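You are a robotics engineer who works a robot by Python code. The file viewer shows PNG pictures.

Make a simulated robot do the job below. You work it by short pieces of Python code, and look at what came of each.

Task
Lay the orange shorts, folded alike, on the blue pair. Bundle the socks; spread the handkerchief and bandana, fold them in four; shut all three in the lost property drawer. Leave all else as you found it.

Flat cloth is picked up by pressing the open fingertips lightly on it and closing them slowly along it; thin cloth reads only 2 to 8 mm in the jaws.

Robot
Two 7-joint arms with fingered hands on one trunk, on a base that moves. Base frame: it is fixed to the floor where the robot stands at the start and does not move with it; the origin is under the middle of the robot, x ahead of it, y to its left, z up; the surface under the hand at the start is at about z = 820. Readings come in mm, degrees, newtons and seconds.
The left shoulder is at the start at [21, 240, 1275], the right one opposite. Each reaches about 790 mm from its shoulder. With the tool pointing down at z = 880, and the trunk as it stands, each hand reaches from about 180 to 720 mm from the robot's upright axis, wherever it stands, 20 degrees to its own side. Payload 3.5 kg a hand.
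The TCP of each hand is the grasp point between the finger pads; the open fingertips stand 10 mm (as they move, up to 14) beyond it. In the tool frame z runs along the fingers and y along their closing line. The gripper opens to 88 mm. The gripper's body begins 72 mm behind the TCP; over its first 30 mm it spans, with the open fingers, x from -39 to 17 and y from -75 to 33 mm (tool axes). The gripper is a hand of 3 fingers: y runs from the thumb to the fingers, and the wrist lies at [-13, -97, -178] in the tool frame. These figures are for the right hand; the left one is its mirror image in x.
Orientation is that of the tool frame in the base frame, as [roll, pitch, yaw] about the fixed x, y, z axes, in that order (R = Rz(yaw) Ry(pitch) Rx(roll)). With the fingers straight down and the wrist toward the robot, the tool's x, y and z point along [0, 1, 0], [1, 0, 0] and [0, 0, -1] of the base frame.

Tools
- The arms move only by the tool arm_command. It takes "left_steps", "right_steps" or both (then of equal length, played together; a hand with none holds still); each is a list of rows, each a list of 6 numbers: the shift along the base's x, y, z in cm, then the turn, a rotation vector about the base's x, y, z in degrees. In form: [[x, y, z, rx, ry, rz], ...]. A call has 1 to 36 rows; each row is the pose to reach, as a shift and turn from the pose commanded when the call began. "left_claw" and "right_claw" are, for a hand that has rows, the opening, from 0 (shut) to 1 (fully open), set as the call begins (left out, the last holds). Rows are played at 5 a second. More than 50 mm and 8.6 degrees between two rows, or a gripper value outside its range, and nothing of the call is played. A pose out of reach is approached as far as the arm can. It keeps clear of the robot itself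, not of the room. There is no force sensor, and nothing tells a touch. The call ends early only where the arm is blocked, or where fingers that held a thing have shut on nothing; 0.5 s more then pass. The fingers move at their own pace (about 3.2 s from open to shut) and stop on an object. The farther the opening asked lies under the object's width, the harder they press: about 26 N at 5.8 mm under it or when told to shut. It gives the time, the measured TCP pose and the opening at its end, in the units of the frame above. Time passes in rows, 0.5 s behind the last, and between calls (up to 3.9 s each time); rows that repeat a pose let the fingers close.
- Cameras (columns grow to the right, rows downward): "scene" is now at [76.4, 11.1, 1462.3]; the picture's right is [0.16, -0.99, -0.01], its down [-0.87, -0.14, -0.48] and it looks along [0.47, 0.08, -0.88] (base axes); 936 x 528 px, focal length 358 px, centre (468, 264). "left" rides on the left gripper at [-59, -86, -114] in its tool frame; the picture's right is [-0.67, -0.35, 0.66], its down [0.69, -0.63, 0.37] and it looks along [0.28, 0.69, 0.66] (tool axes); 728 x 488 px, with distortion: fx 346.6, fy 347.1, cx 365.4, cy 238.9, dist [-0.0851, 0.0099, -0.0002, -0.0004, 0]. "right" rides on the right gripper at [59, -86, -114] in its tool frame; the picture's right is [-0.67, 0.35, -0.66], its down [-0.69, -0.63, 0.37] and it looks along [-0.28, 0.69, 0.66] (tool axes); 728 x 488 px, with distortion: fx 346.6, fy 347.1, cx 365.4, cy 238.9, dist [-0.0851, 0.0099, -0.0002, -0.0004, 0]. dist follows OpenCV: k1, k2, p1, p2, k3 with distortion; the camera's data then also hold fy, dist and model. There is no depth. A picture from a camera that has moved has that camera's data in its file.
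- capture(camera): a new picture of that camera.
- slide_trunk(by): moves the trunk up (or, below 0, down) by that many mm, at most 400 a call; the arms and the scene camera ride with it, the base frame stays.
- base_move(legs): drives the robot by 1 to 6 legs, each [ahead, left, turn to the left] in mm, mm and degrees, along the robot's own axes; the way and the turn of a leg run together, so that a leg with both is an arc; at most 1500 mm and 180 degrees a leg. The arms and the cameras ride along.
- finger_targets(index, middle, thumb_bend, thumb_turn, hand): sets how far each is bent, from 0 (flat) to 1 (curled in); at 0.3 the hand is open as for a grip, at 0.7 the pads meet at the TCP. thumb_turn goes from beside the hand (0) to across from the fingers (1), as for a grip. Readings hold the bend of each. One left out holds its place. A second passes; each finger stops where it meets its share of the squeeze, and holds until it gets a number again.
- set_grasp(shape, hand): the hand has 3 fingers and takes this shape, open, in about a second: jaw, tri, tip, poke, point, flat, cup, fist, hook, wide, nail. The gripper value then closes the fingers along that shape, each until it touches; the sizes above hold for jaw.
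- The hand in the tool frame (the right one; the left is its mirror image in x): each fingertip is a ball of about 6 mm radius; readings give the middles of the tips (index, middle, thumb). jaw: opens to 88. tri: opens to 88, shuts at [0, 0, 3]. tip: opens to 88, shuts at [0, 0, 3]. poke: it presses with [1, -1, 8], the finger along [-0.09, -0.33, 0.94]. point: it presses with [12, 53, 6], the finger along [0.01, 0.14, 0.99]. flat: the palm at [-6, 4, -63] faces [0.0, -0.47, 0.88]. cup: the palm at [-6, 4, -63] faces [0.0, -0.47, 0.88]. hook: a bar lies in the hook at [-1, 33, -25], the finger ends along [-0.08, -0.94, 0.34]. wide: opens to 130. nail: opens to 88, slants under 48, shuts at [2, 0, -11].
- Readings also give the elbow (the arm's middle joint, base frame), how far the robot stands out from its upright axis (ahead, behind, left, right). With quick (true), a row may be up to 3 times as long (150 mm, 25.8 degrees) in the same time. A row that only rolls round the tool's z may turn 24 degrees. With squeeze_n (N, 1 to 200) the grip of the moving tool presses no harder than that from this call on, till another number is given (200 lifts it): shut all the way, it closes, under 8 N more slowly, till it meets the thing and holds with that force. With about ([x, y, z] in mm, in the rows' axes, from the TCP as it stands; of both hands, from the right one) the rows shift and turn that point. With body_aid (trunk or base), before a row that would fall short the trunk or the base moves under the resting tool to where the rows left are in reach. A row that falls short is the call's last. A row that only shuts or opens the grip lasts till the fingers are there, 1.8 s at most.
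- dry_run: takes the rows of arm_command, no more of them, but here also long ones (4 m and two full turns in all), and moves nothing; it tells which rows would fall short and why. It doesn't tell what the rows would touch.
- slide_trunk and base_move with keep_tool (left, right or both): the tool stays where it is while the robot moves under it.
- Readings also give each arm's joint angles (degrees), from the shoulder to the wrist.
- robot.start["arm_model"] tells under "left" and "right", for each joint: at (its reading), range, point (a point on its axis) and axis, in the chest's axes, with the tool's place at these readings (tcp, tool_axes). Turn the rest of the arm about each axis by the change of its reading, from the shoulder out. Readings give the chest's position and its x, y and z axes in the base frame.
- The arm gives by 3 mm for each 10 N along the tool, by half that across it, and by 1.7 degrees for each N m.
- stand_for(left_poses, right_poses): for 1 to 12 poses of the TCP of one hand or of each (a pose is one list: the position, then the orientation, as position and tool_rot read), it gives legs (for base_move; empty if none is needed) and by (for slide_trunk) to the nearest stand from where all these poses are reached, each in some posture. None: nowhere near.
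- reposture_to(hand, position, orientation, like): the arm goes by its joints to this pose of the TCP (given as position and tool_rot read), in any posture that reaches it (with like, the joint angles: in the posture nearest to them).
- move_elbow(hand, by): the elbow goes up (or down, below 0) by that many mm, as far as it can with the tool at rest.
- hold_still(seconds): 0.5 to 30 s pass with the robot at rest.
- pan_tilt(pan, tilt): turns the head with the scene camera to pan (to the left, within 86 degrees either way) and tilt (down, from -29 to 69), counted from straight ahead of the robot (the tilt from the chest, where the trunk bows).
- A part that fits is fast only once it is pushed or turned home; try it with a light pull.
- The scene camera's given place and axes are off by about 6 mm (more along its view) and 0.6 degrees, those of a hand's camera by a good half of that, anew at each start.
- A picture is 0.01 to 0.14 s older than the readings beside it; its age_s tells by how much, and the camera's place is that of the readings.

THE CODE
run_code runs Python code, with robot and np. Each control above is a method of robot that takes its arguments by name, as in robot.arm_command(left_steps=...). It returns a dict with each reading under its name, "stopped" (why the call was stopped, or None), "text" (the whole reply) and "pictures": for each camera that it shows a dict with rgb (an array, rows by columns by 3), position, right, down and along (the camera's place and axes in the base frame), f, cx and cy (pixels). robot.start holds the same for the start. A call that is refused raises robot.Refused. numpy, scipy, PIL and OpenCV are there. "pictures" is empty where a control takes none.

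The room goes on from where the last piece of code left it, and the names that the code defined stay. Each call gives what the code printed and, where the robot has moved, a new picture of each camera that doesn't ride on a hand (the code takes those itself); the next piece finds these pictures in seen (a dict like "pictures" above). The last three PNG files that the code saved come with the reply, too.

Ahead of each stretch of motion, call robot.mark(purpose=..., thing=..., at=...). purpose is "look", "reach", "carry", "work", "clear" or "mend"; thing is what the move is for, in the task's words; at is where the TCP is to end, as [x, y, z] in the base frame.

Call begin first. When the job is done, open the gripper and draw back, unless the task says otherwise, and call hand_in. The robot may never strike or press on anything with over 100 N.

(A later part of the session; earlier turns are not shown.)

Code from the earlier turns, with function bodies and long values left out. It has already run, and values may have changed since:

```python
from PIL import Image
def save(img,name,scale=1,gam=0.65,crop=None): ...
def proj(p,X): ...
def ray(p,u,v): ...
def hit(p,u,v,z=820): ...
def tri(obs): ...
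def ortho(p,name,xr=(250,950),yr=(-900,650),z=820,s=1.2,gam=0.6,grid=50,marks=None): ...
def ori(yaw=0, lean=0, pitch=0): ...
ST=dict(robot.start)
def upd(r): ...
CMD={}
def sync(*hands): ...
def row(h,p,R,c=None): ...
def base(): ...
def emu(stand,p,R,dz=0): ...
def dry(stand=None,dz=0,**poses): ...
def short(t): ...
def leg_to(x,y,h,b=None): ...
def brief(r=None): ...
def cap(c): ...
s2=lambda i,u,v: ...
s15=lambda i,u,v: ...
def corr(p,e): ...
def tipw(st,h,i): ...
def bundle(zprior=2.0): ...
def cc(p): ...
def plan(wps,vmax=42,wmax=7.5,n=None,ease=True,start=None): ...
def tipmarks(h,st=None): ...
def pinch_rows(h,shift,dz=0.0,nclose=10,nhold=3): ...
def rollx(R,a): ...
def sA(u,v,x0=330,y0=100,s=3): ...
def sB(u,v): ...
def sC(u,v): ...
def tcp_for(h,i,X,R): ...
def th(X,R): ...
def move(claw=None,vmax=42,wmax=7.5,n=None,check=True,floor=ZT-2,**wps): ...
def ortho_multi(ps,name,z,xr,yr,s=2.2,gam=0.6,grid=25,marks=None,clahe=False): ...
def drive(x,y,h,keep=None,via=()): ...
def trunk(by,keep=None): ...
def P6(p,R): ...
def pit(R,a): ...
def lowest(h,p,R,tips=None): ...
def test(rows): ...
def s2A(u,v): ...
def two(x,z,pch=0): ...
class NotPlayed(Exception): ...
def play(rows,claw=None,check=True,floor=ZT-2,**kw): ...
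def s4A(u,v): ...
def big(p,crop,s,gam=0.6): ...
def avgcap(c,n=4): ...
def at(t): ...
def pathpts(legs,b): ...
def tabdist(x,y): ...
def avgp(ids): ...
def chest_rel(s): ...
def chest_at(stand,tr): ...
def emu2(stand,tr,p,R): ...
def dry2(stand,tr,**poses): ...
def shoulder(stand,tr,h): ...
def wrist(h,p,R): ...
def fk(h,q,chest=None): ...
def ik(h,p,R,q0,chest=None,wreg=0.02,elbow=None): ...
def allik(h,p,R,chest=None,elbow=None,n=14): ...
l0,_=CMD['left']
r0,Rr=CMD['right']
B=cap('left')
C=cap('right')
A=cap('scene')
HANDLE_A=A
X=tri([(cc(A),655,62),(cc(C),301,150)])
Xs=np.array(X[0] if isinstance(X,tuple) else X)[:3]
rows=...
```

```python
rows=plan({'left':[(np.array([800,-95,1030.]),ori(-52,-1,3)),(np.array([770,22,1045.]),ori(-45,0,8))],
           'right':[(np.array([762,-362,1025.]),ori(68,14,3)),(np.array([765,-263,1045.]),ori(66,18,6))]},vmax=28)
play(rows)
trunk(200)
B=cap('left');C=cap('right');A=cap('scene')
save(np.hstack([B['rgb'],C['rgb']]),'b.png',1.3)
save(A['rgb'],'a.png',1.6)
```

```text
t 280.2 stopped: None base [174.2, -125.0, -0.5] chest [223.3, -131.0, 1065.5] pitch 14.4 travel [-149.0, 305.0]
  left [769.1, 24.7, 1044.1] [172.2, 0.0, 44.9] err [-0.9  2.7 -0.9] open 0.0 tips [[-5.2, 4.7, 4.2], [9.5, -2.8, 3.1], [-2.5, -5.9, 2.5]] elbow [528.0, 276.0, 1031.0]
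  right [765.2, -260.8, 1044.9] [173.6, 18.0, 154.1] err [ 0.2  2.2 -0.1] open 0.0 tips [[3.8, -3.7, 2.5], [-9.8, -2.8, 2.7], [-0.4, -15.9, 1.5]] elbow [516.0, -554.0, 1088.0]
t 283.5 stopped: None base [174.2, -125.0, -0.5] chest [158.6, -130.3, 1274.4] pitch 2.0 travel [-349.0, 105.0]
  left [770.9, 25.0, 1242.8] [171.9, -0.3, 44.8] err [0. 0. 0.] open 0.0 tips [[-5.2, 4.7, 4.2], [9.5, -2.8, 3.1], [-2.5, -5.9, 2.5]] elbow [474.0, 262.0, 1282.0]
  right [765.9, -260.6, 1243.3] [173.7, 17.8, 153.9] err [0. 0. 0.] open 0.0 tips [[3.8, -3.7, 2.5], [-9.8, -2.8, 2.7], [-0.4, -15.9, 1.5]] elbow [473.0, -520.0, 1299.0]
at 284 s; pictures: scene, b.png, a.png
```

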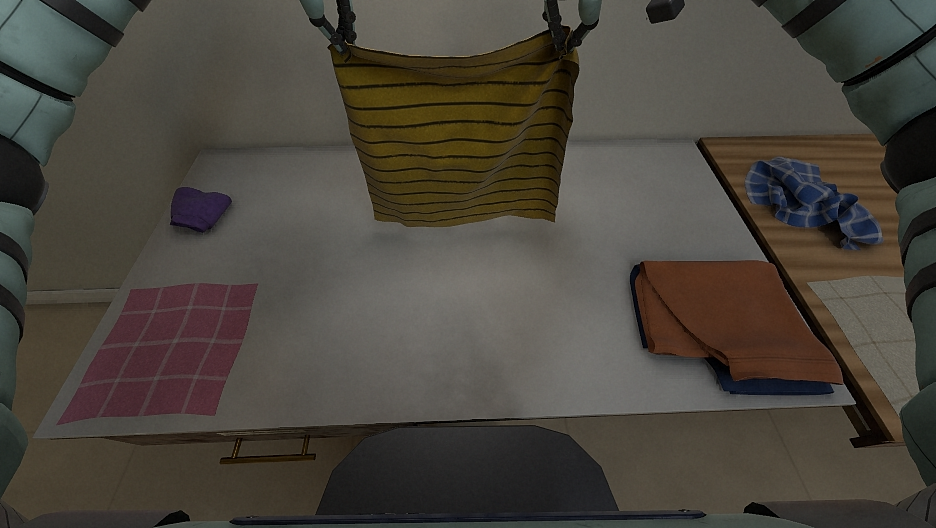

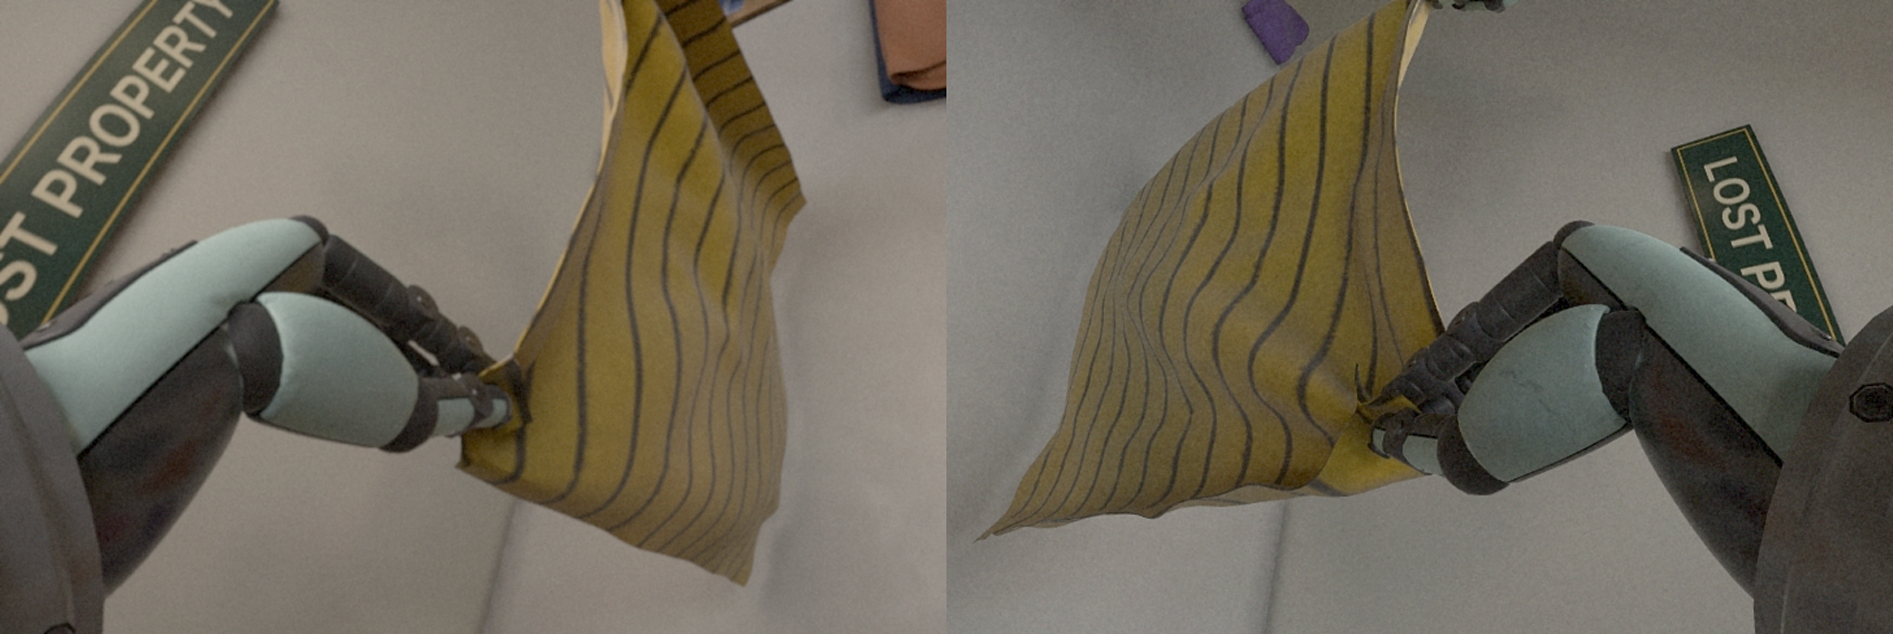

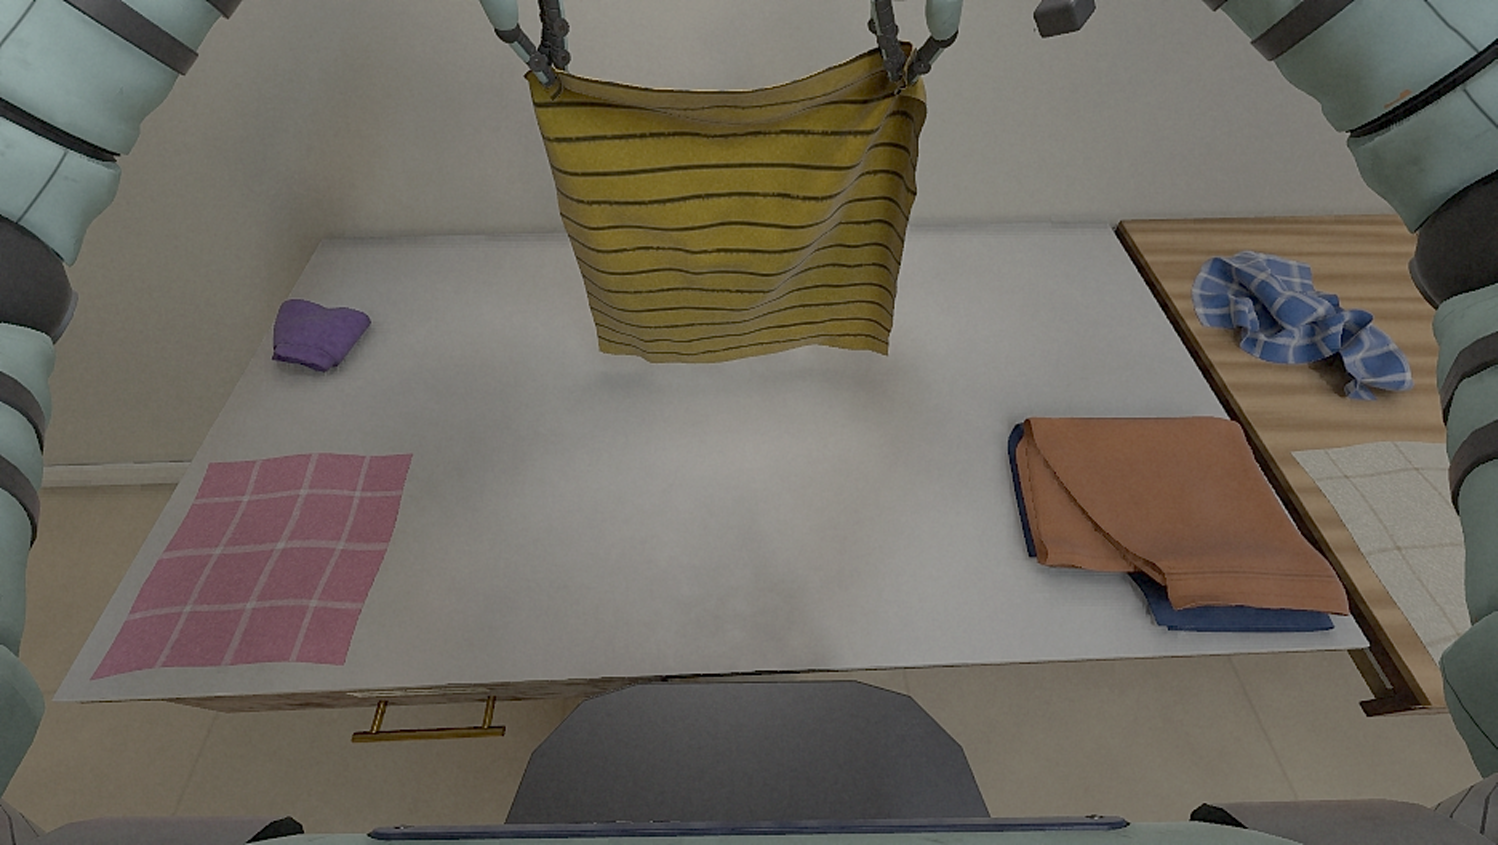

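```python
HANDLE_B=A
bl=tri([(cc(A),375,220),(cc(B),748/1.3,586/1.3)]); br=tri([(cc(A),555,221.5),(cc(B),805/1.3,203/1.3),(cc(C),28/1.3,542/1.3)])
print(bl,br,np.linalg.norm(bl[0]-br[0]))
Av=avgcap('scene',3)
save(np.vstack([Av['rgb'][10:110,300:400],Av['rgb'][10:110,510:610]]).reshape(2,100,100,3).transpose(1,0,2,3).reshape(100,200,3),'a.png',9,gam=0.5)
for nm,(u1,v1),(u2,v2) in (('handle L',(115,436),(220.5,461)),('handle R',(253,429.5),(316,457))):
    print(nm,tri([(cc(HANDLE_A),u1,v1),(cc(HANDLE_B),u2,v2)]))
```

```text
(array([792.70577991,  67.12780868, 863.04229036]), [array([-0.5,  0.2]), array([-0.4, -1.3])]) (array([ 768.25477535, -331.10284249,  873.65018082]), [array([-0.4,  1.6]), array([-4.7, -2. ]), array([-2.9, -2.6])]) 399.1215735801608
handle L (array([336.21481891, 318.35179511, 726.69152719]), [array([0.1, 0.1]), array([-0. , -0.1])])
handle R (array([340.50330559, 149.42525634, 715.1529211 ]), [array([-0.1, -0.1]), array([0.1, 0.1])])
at 284 s; pictures: a.png
```

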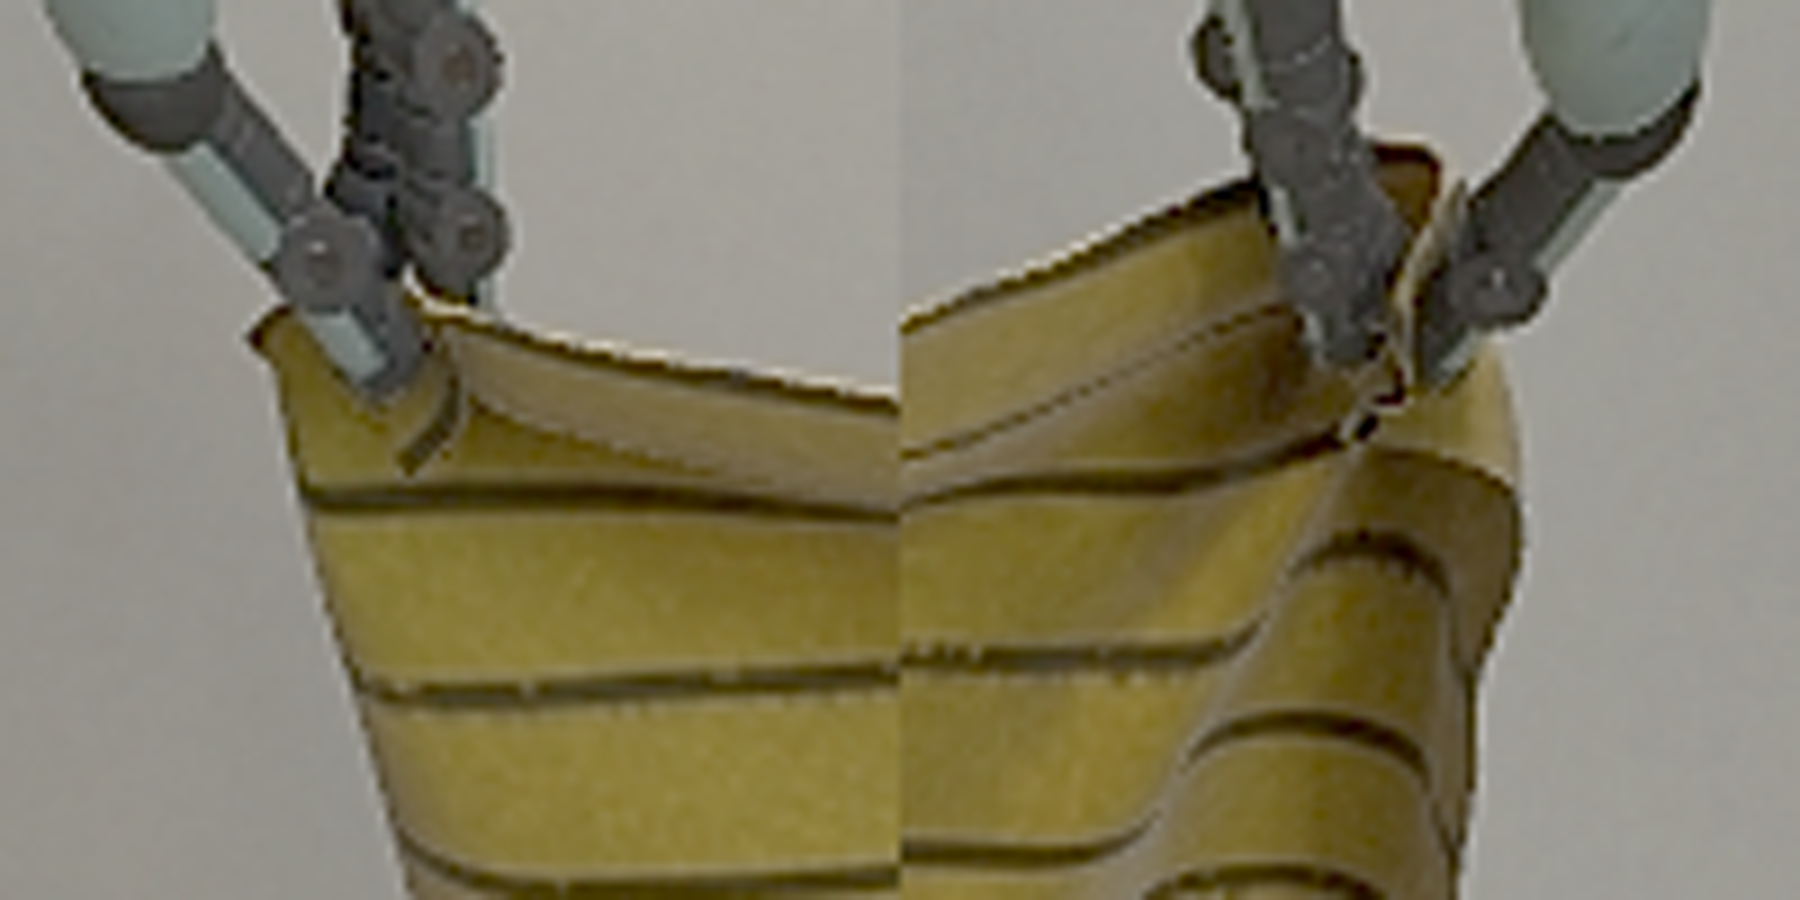

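```python
XZ=[(812,1238),(812,1204),(715,1122),(603,1017),(495,912),(445,862)]
yl=[27,28,30,32,34,35]; yr=[-264,-266,-270,-274,-277,-278]
oL=[(-45,0,16),(-45,0,18),(-45,0,12),(-44,0,6),(-43,0,2),(-42,0,0)]
oR=[(64,24,12),(64,25,12),(74,20,8),(92,12,2),(112,5,-3),(122,2,-5)]
W={'left':[(np.array([x,y,z],float),ori(*o)) for (x,z),y,o in zip(XZ,yl,oL)],'right':[(np.array([x,y,z],float),ori(*o)) for (x,z),y,o in zip(XZ,yr,oR)]}
rows=plan(W,vmax=24)
print(len(rows['left']),dry(left=rows['left']+[(np.array([418,35,836.]),ori(-42))],right=rows['right']+[(np.array([418,-278,836.]),ori(125,0,-5))]))
print([tuple(np.round(p[[0,2]]).astype(int).tolist()) for p,R in rows['left']])
```

```text
27 every row is in reach
[(779, 1243), (800, 1242), (812, 1238), (812, 1216), (810, 1194), (799, 1178), (779, 1163), (756, 1149), (733, 1135), (713, 1121), (696, 1105), (679, 1089), (662, 1073), (645, 1057), (628, 1041), (611, 1025), (595, 1009), (578, 993), (561, 977), (544, 960), (528, 944), (511, 928), (494, 911), (478, 895), (461, 879), (449, 866), (445, 862)]
at 284 s; pictures: scene
```

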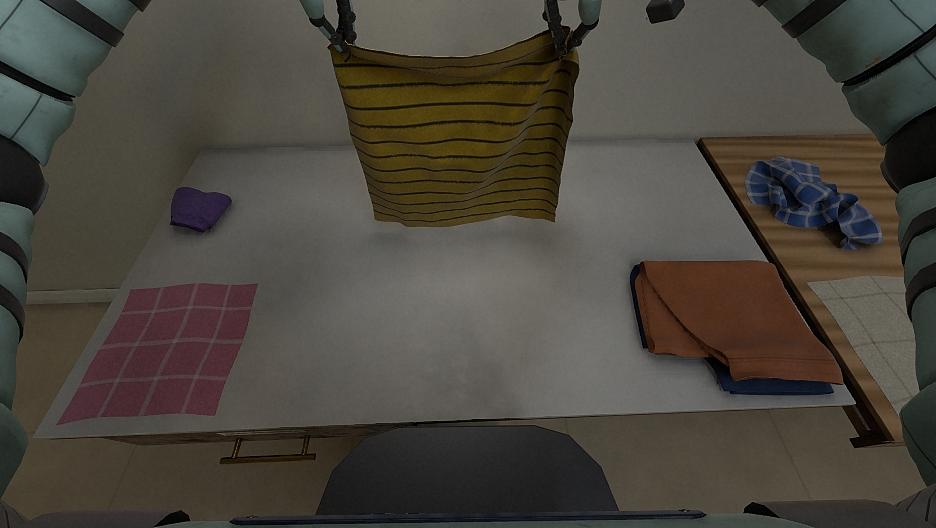

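```python
XZ=[(824,1240),(808,1210),(712,1122),(603,1017),(495,912),(445,862)]
oL[0]=(-45,0,20); oL[1]=(-45,0,20); oR[0]=(62,27,14); oR[1]=(62,27,14)
W={'left':[(np.array([x,y,z],float),ori(*o)) for (x,z),y,o in zip(XZ,yl,oL)],'right':[(np.array([x,y,z],float),ori(*o)) for (x,z),y,o in zip(XZ,yr,oR)]}
rows=plan(W,vmax=24)
robot.mark(purpose='work',thing='lay the bandana down flat',at=[418,35,836])
play(rows)
B=cap('left');C=cap('right');A=cap('scene')
save(np.hstack([B['rgb'],C['rgb']]),'b.png',1.3)
save(A['rgb'],'a.png',3,crop=(230,170,700,450))
```

```text
t 290.6 stopped: None base [174.2, -125.0, -0.5] chest [155.5, -130.4, 1274.5] pitch 1.8 travel [-349.0, 105.0]
  left [443.1, 34.7, 864.1] [179.8, 0.4, 48.3] err [-1.9 -0.3  2.1] open 0.0 tips [[-5.2, 4.7, 4.2], [9.5, -2.8, 3.1], [-2.5, -5.9, 2.5]] elbow [219.0, 345.0, 1086.0]
  right [443.5, -277.9, 863.5] [-175.2, 2.1, -147.6] err [-1.5  0.1  1.5] open 0.0 tips [[4.8, -3.1, 2.4], [-6.9, -2.8, 3.9], [0.4, -15.1, 1.2]] elbow [351.0, -584.0, 1122.0]
at 291 s; pictures: scene, b.png, a.png
```

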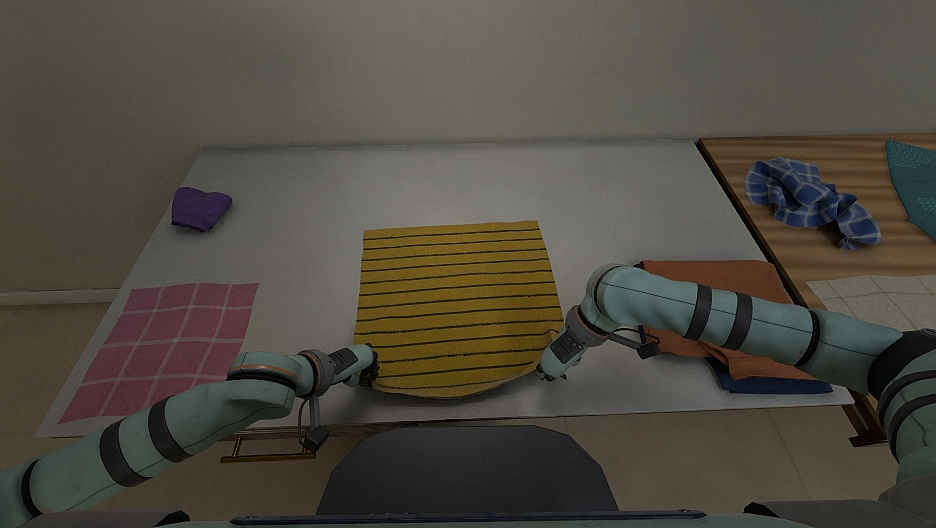

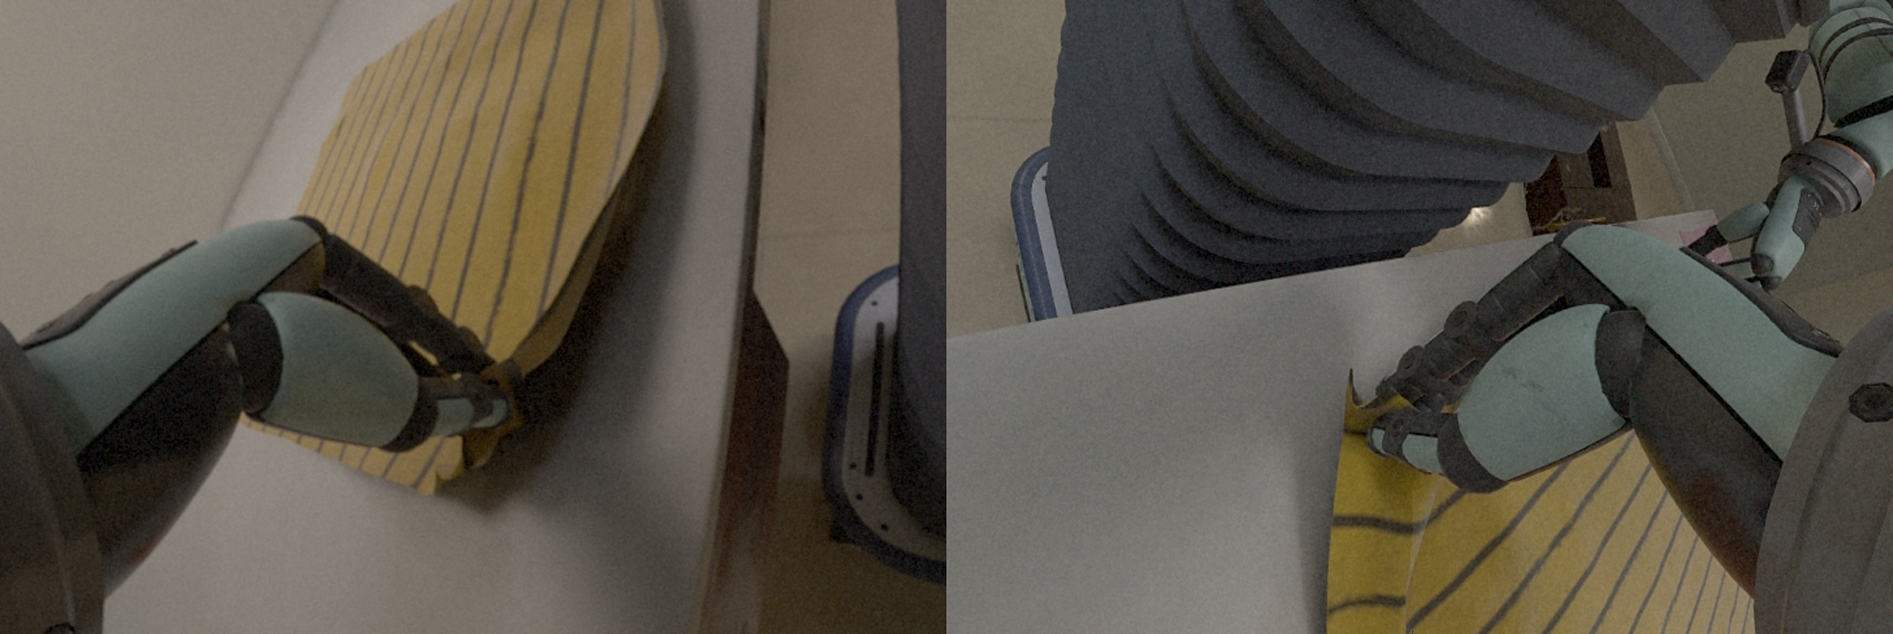

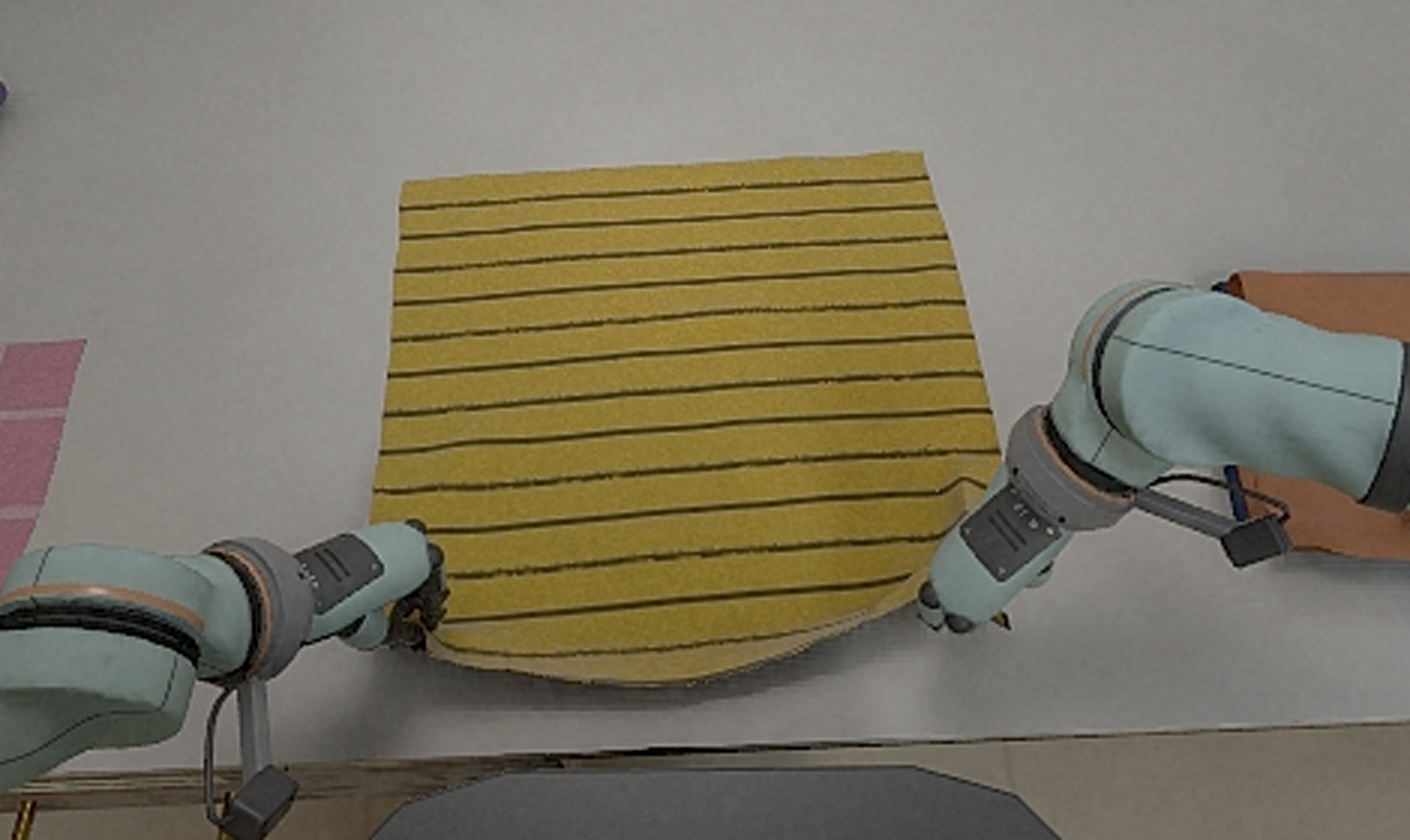

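```python
ortho_multi([A],'c.png',822,(360,860),(-400,130),s=2.2,gam=0.55,marks=tipmarks('left')+tipmarks('right'))
print(hit(cc(A),364,230.5,822),hit(cc(A),537.5,220.5,822))
```

```text
[797.13692465 101.49782389 822.        ] [ 821.08894261 -309.25329028  822.        ]
at 291 s; pictures: c.png
```

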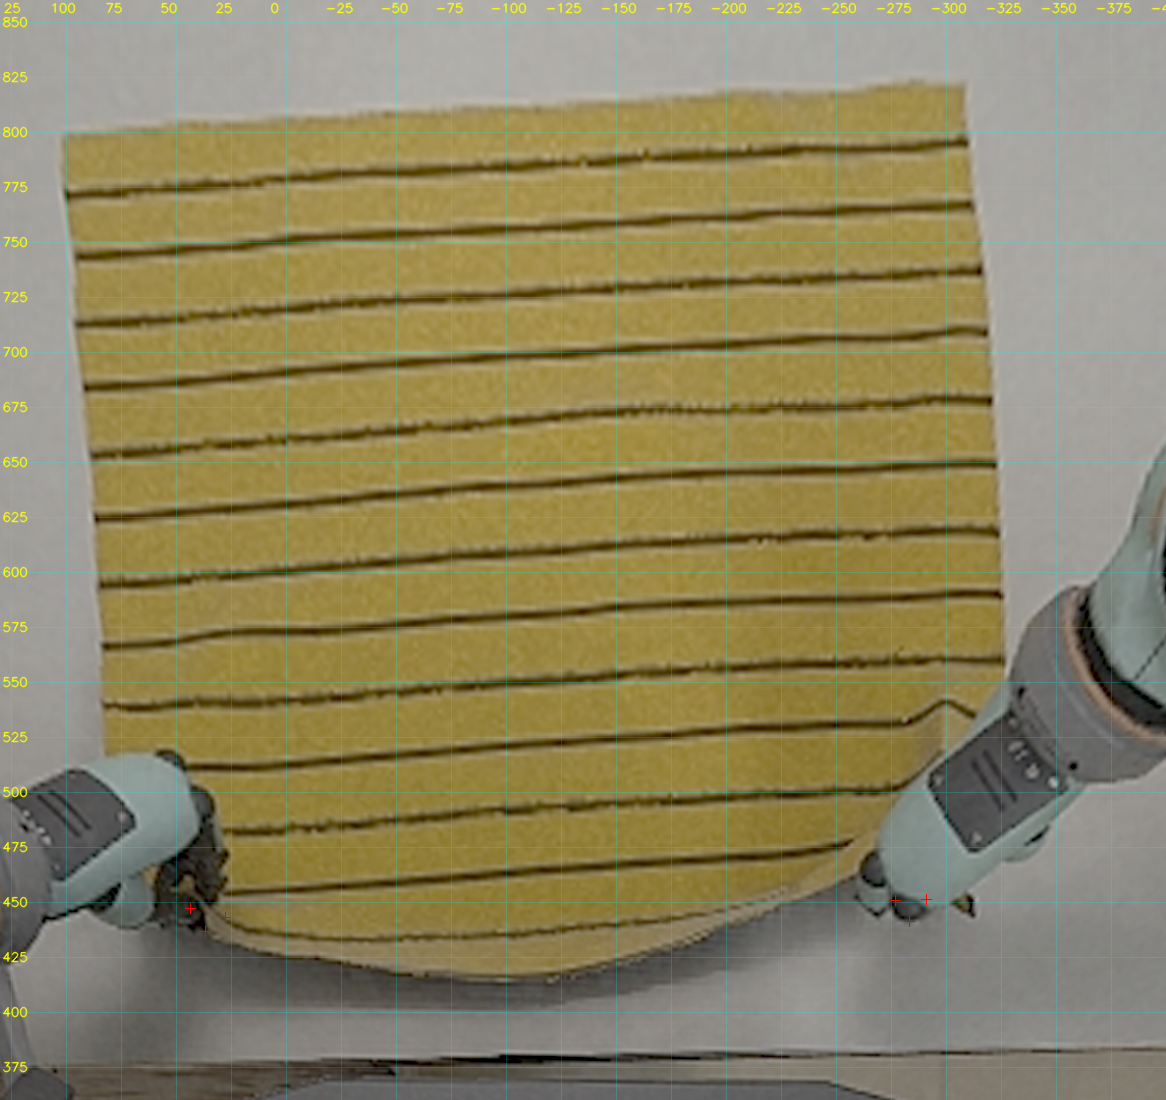

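```python
RLn=ori(-42); RRn=ori(125,0,-5)
move(left=[(np.array([425,42,847.]),RLn),(np.array([414,46,835.]),RLn)],right=[(np.array([436,-290,847.]),RRn),(np.array([433,-298,835.5]),RRn)],vmax=12)
B1=cap('left');C1=cap('right')
robot.mark(purpose='clear',thing='bandana',at=[420,60,900])
l0,_=CMD['left']; r0,_=CMD['right']
rows={'left':[(l0+np.array([-7,8,0.5])*min(1,(i+1)/6),RLn) for i in range(6)],'right':[(r0+np.array([-3,-8,1])*min(1,(i+1)/6),RRn) for i in range(6)]}
play(rows,claw={'left':0.42,'right':0.42})
l0,_=CMD['left']; r0,_=CMD['right']
move(left=[(l0+[0,4,35],RLn),(l0+[20,20,95],RLn)],right=[(r0+[0,-3,35],RRn),(r0+[20,-15,95],ori(112,0,-3))],vmax=30)
B=cap('left');C=cap('right');A=cap('scene')
save(np.hstack([B1['rgb'],C1['rgb']]),'a.png',1.3)
save(np.hstack([B['rgb'],C['rgb']]),'b.png',1.3)
ortho_multi([A],'c.png',822,(360,860),(-400,130),s=2.2,gam=0.55)
```

```text
t 292.7 stopped: None base [174.2, -125.0, -0.5] chest [155.2, -130.3, 1274.4] pitch 1.8 travel [-349.0, 105.0]
  left [411.7, 44.7, 836.9] [179.8, 0.5, 48.4] err [-2.3 -1.3  1.9] open 0.0 tips [[-6.6, 6.7, 5.0], [8.6, -2.7, 1.6], [-1.7, -5.9, 3.5]] elbow [186.0, 347.0, 1087.0]
  right [431.1, -297.4, 837.4] [-175.0, 0.2, -144.7] err [-1.9  0.6  1.9] open 0.0 tips [[4.8, -3.1, 2.4], [-9.0, -0.9, 3.8], [-1.4, -13.6, 1.3]] elbow [341.0, -587.0, 1117.0]
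t 294.4 stopped: None base [174.2, -125.0, -0.5] chest [155.1, -130.4, 1274.4] pitch 1.8 travel [-349.0, 105.0]
  left [405.0, 53.7, 837.3] [179.9, 0.3, 48.3] err [-2.  -0.3  1.8] open 37.0 tips [[-5.4, 24.5, 3.1], [8.8, 24.5, 4.0], [-0.4, -26.0, 1.9]] elbow [180.0, 353.0, 1096.0]
  right [428.6, -306.0, 838.2] [-174.9, 0.2, -144.9] err [-1.4  0.   1.7] open 36.7 tips [[4.6, 24.1, 2.7], [-8.5, 23.8, 2.8], [-0.6, -24.2, 2.8]] elbow [334.0, -592.0, 1118.0]
t 296.1 stopped: None base [174.2, -124.9, -0.5] chest [155.5, -130.4, 1274.1] pitch 1.9 travel [-349.0, 105.0]
  left [425.2, 73.6, 932.3] [179.9, 0.4, 48.3] err [-1.8 -0.4  1.8] open 37.0 tips [[-5.4, 24.5, 3.1], [8.8, 24.5, 4.0], [-0.4, -26.0, 1.9]] elbow [179.0, 371.0, 1123.0]
  right [449.0, -321.2, 933.0] [-176.9, -0.1, -157.7] err [-1.  -0.2  1.5] open 36.7 tips [[4.6, 24.1, 2.7], [-8.5, 23.8, 2.8], [-0.6, -24.2, 2.8]] elbow [332.0, -627.0, 1181.0]
at 296 s; pictures: scene, a.png, b.png, c.png
```

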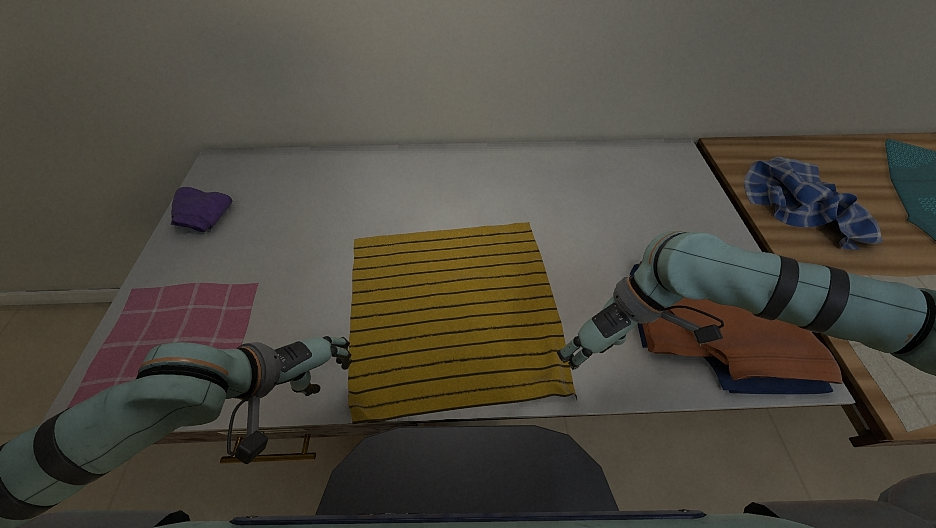

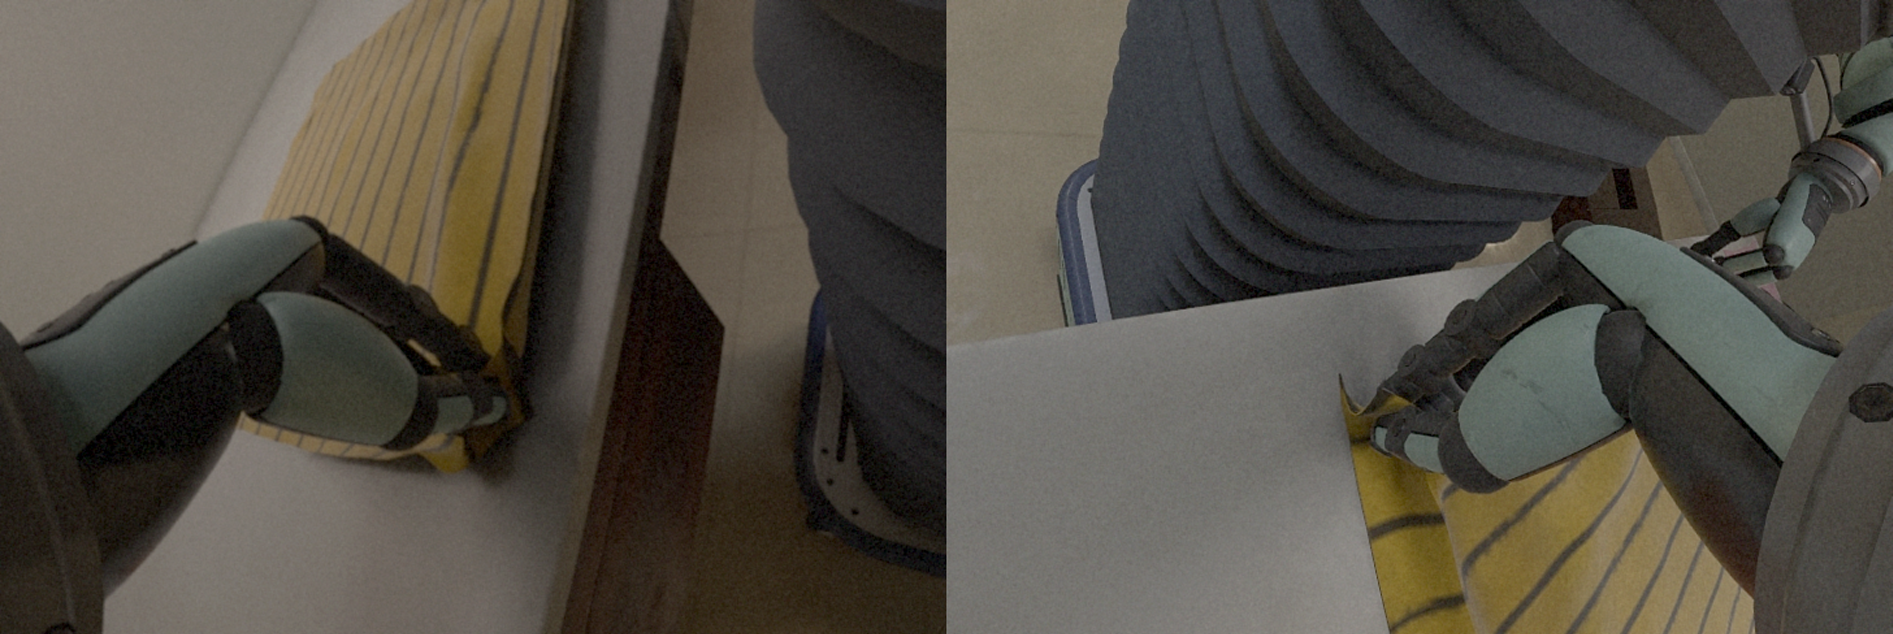

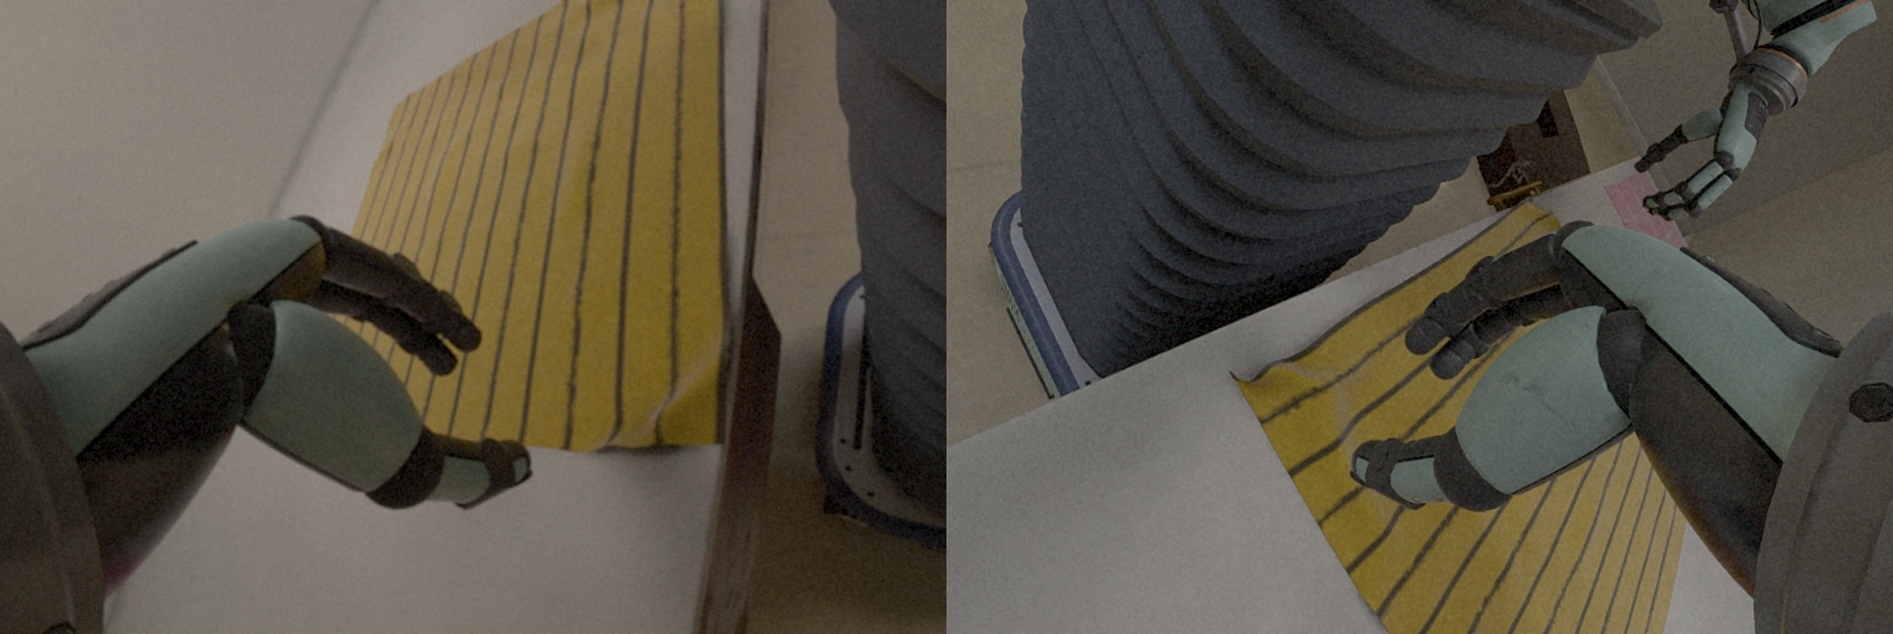

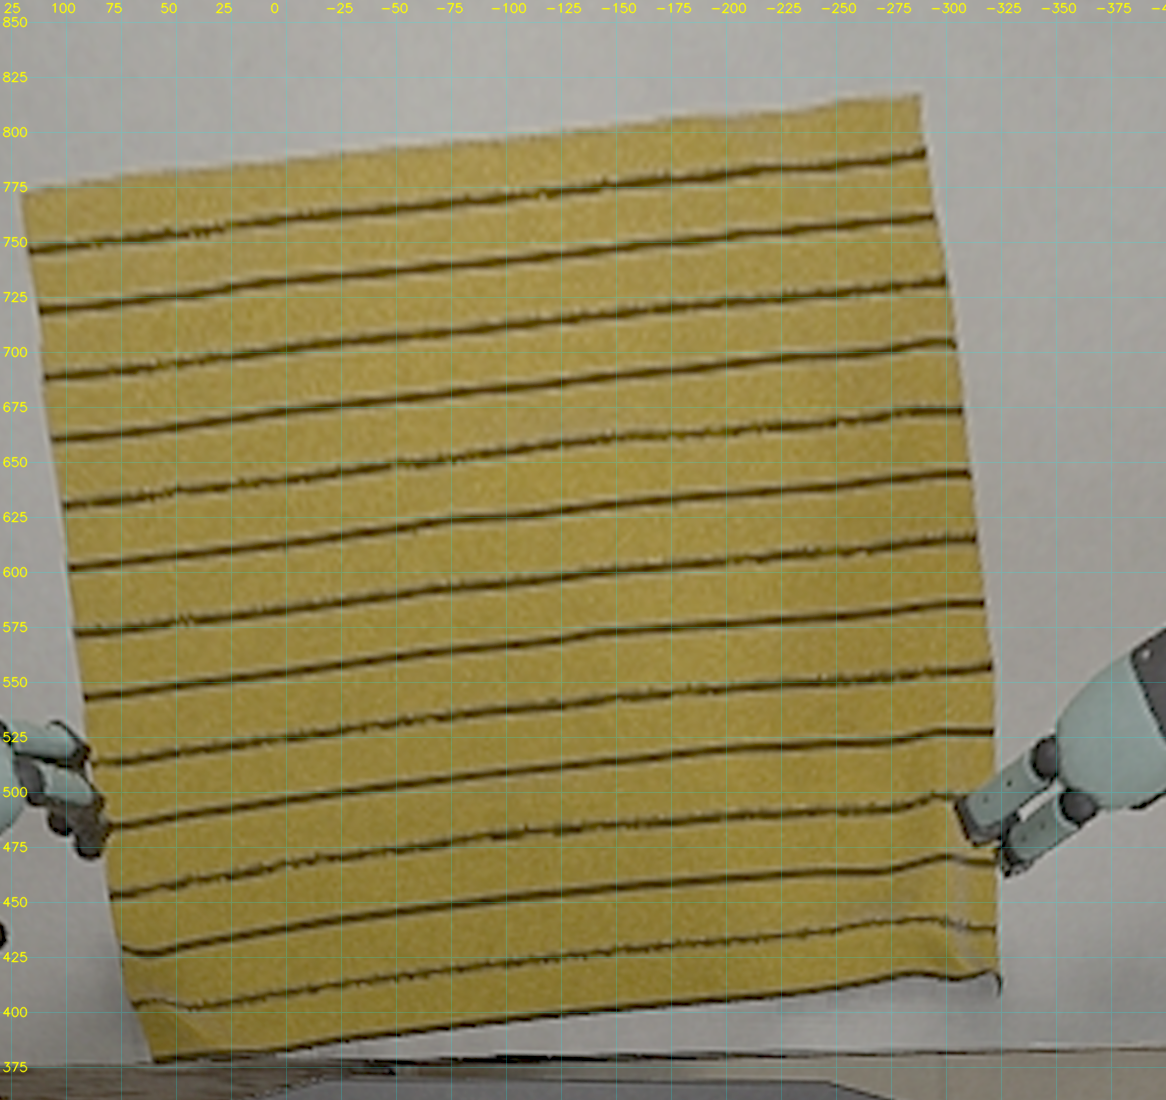

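```python
FL=hit(cc(A),354.5,239,822); FR=hit(cc(A),528,222.5,822); print(FL,FR)
FL=np.array([772,120.]); FR=np.array([816,-288.])
e=(FL-FR)/np.linalg.norm(FL-FR); n=np.array([e[1],-e[0]]); psi=np.degrees(np.arctan2(n[1],n[0])); print(psi)
RF=ori(psi)
pl=np.r_[FL-16*e-32*n,831]; pr=np.r_[FR+16*e-32*n,831]; print(pl,pr)
robot.mark(purpose='reach',thing='far corners of the bandana',at=pl.round().tolist())
rows=plan({'left':[(np.array([590,92,935.]),ori(-18)),(pl+[-12,0,48],RF),(pl+[0,0,16],RF)],
           'right':[(np.array([610,-300,940.]),ori(58)),(pr+[-12,0,48],ori(psi+6)),(pr+[0,0,16],RF)]},vmax=38)
print(len(rows['left']),dry(left=rows['left']+[(pl,RF)],right=rows['right']+[(pr,RF)]))
play(rows,claw={'left':0.44,'right':0.44})
B=cap('left');C=cap('right');A=cap('scene')
save(np.hstack([B['rgb'],C['rgb']]),'b.png',1.3)
mk=[np.r_[t[:2],822] for t in tipmarks('left')+tipmarks('right')]
ortho_multi([B],'/tmp/l.bmp',822,(690,830),(50,190),s=5,gam=0.55,marks=mk);ortho_multi([C],'/tmp/r.bmp',822,(720,860),(-350,-210),s=5,gam=0.55,marks=mk)
Image.fromarray(np.hstack([np.array(Image.open('/tmp/l.bmp')),np.array(Image.open('/tmp/r.bmp'))])).save('c.png')
```

```text
[771.78695329 119.41384057 822.        ] [ 814.80605861 -285.78226994  822.        ]
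6.155168343274002
[741.90001776 100.6611513  831.        ] [ 782.4689317  -275.52332342  831.        ]
15 every row is in reach
t 300.1 stopped: None base [174.2, -124.9, -0.5] chest [157.6, -130.1, 1274.9] pitch 1.9 travel [-349.0, 105.0]
  left [740.9, 100.7, 848.4] [-179.9, 0.4, 96.5] err [-1.   0.   1.4] open 37.8 tips [[-4.7, 25.5, 2.5], [9.2, 25.5, 4.8], [-0.4, -26.0, 1.9]] elbow [380.0, 222.0, 1057.0]
  right [781.5, -276.0, 848.1] [179.9, -0.1, 96.4] err [-1.  -0.5  1.1] open 38.8 tips [[5.4, 24.9, 2.9], [-9.4, 24.9, 2.6], [-0.8, -25.6, 3.4]] elbow [444.0, -438.0, 1105.0]
at 300 s; pictures: scene, b.png, c.png
```

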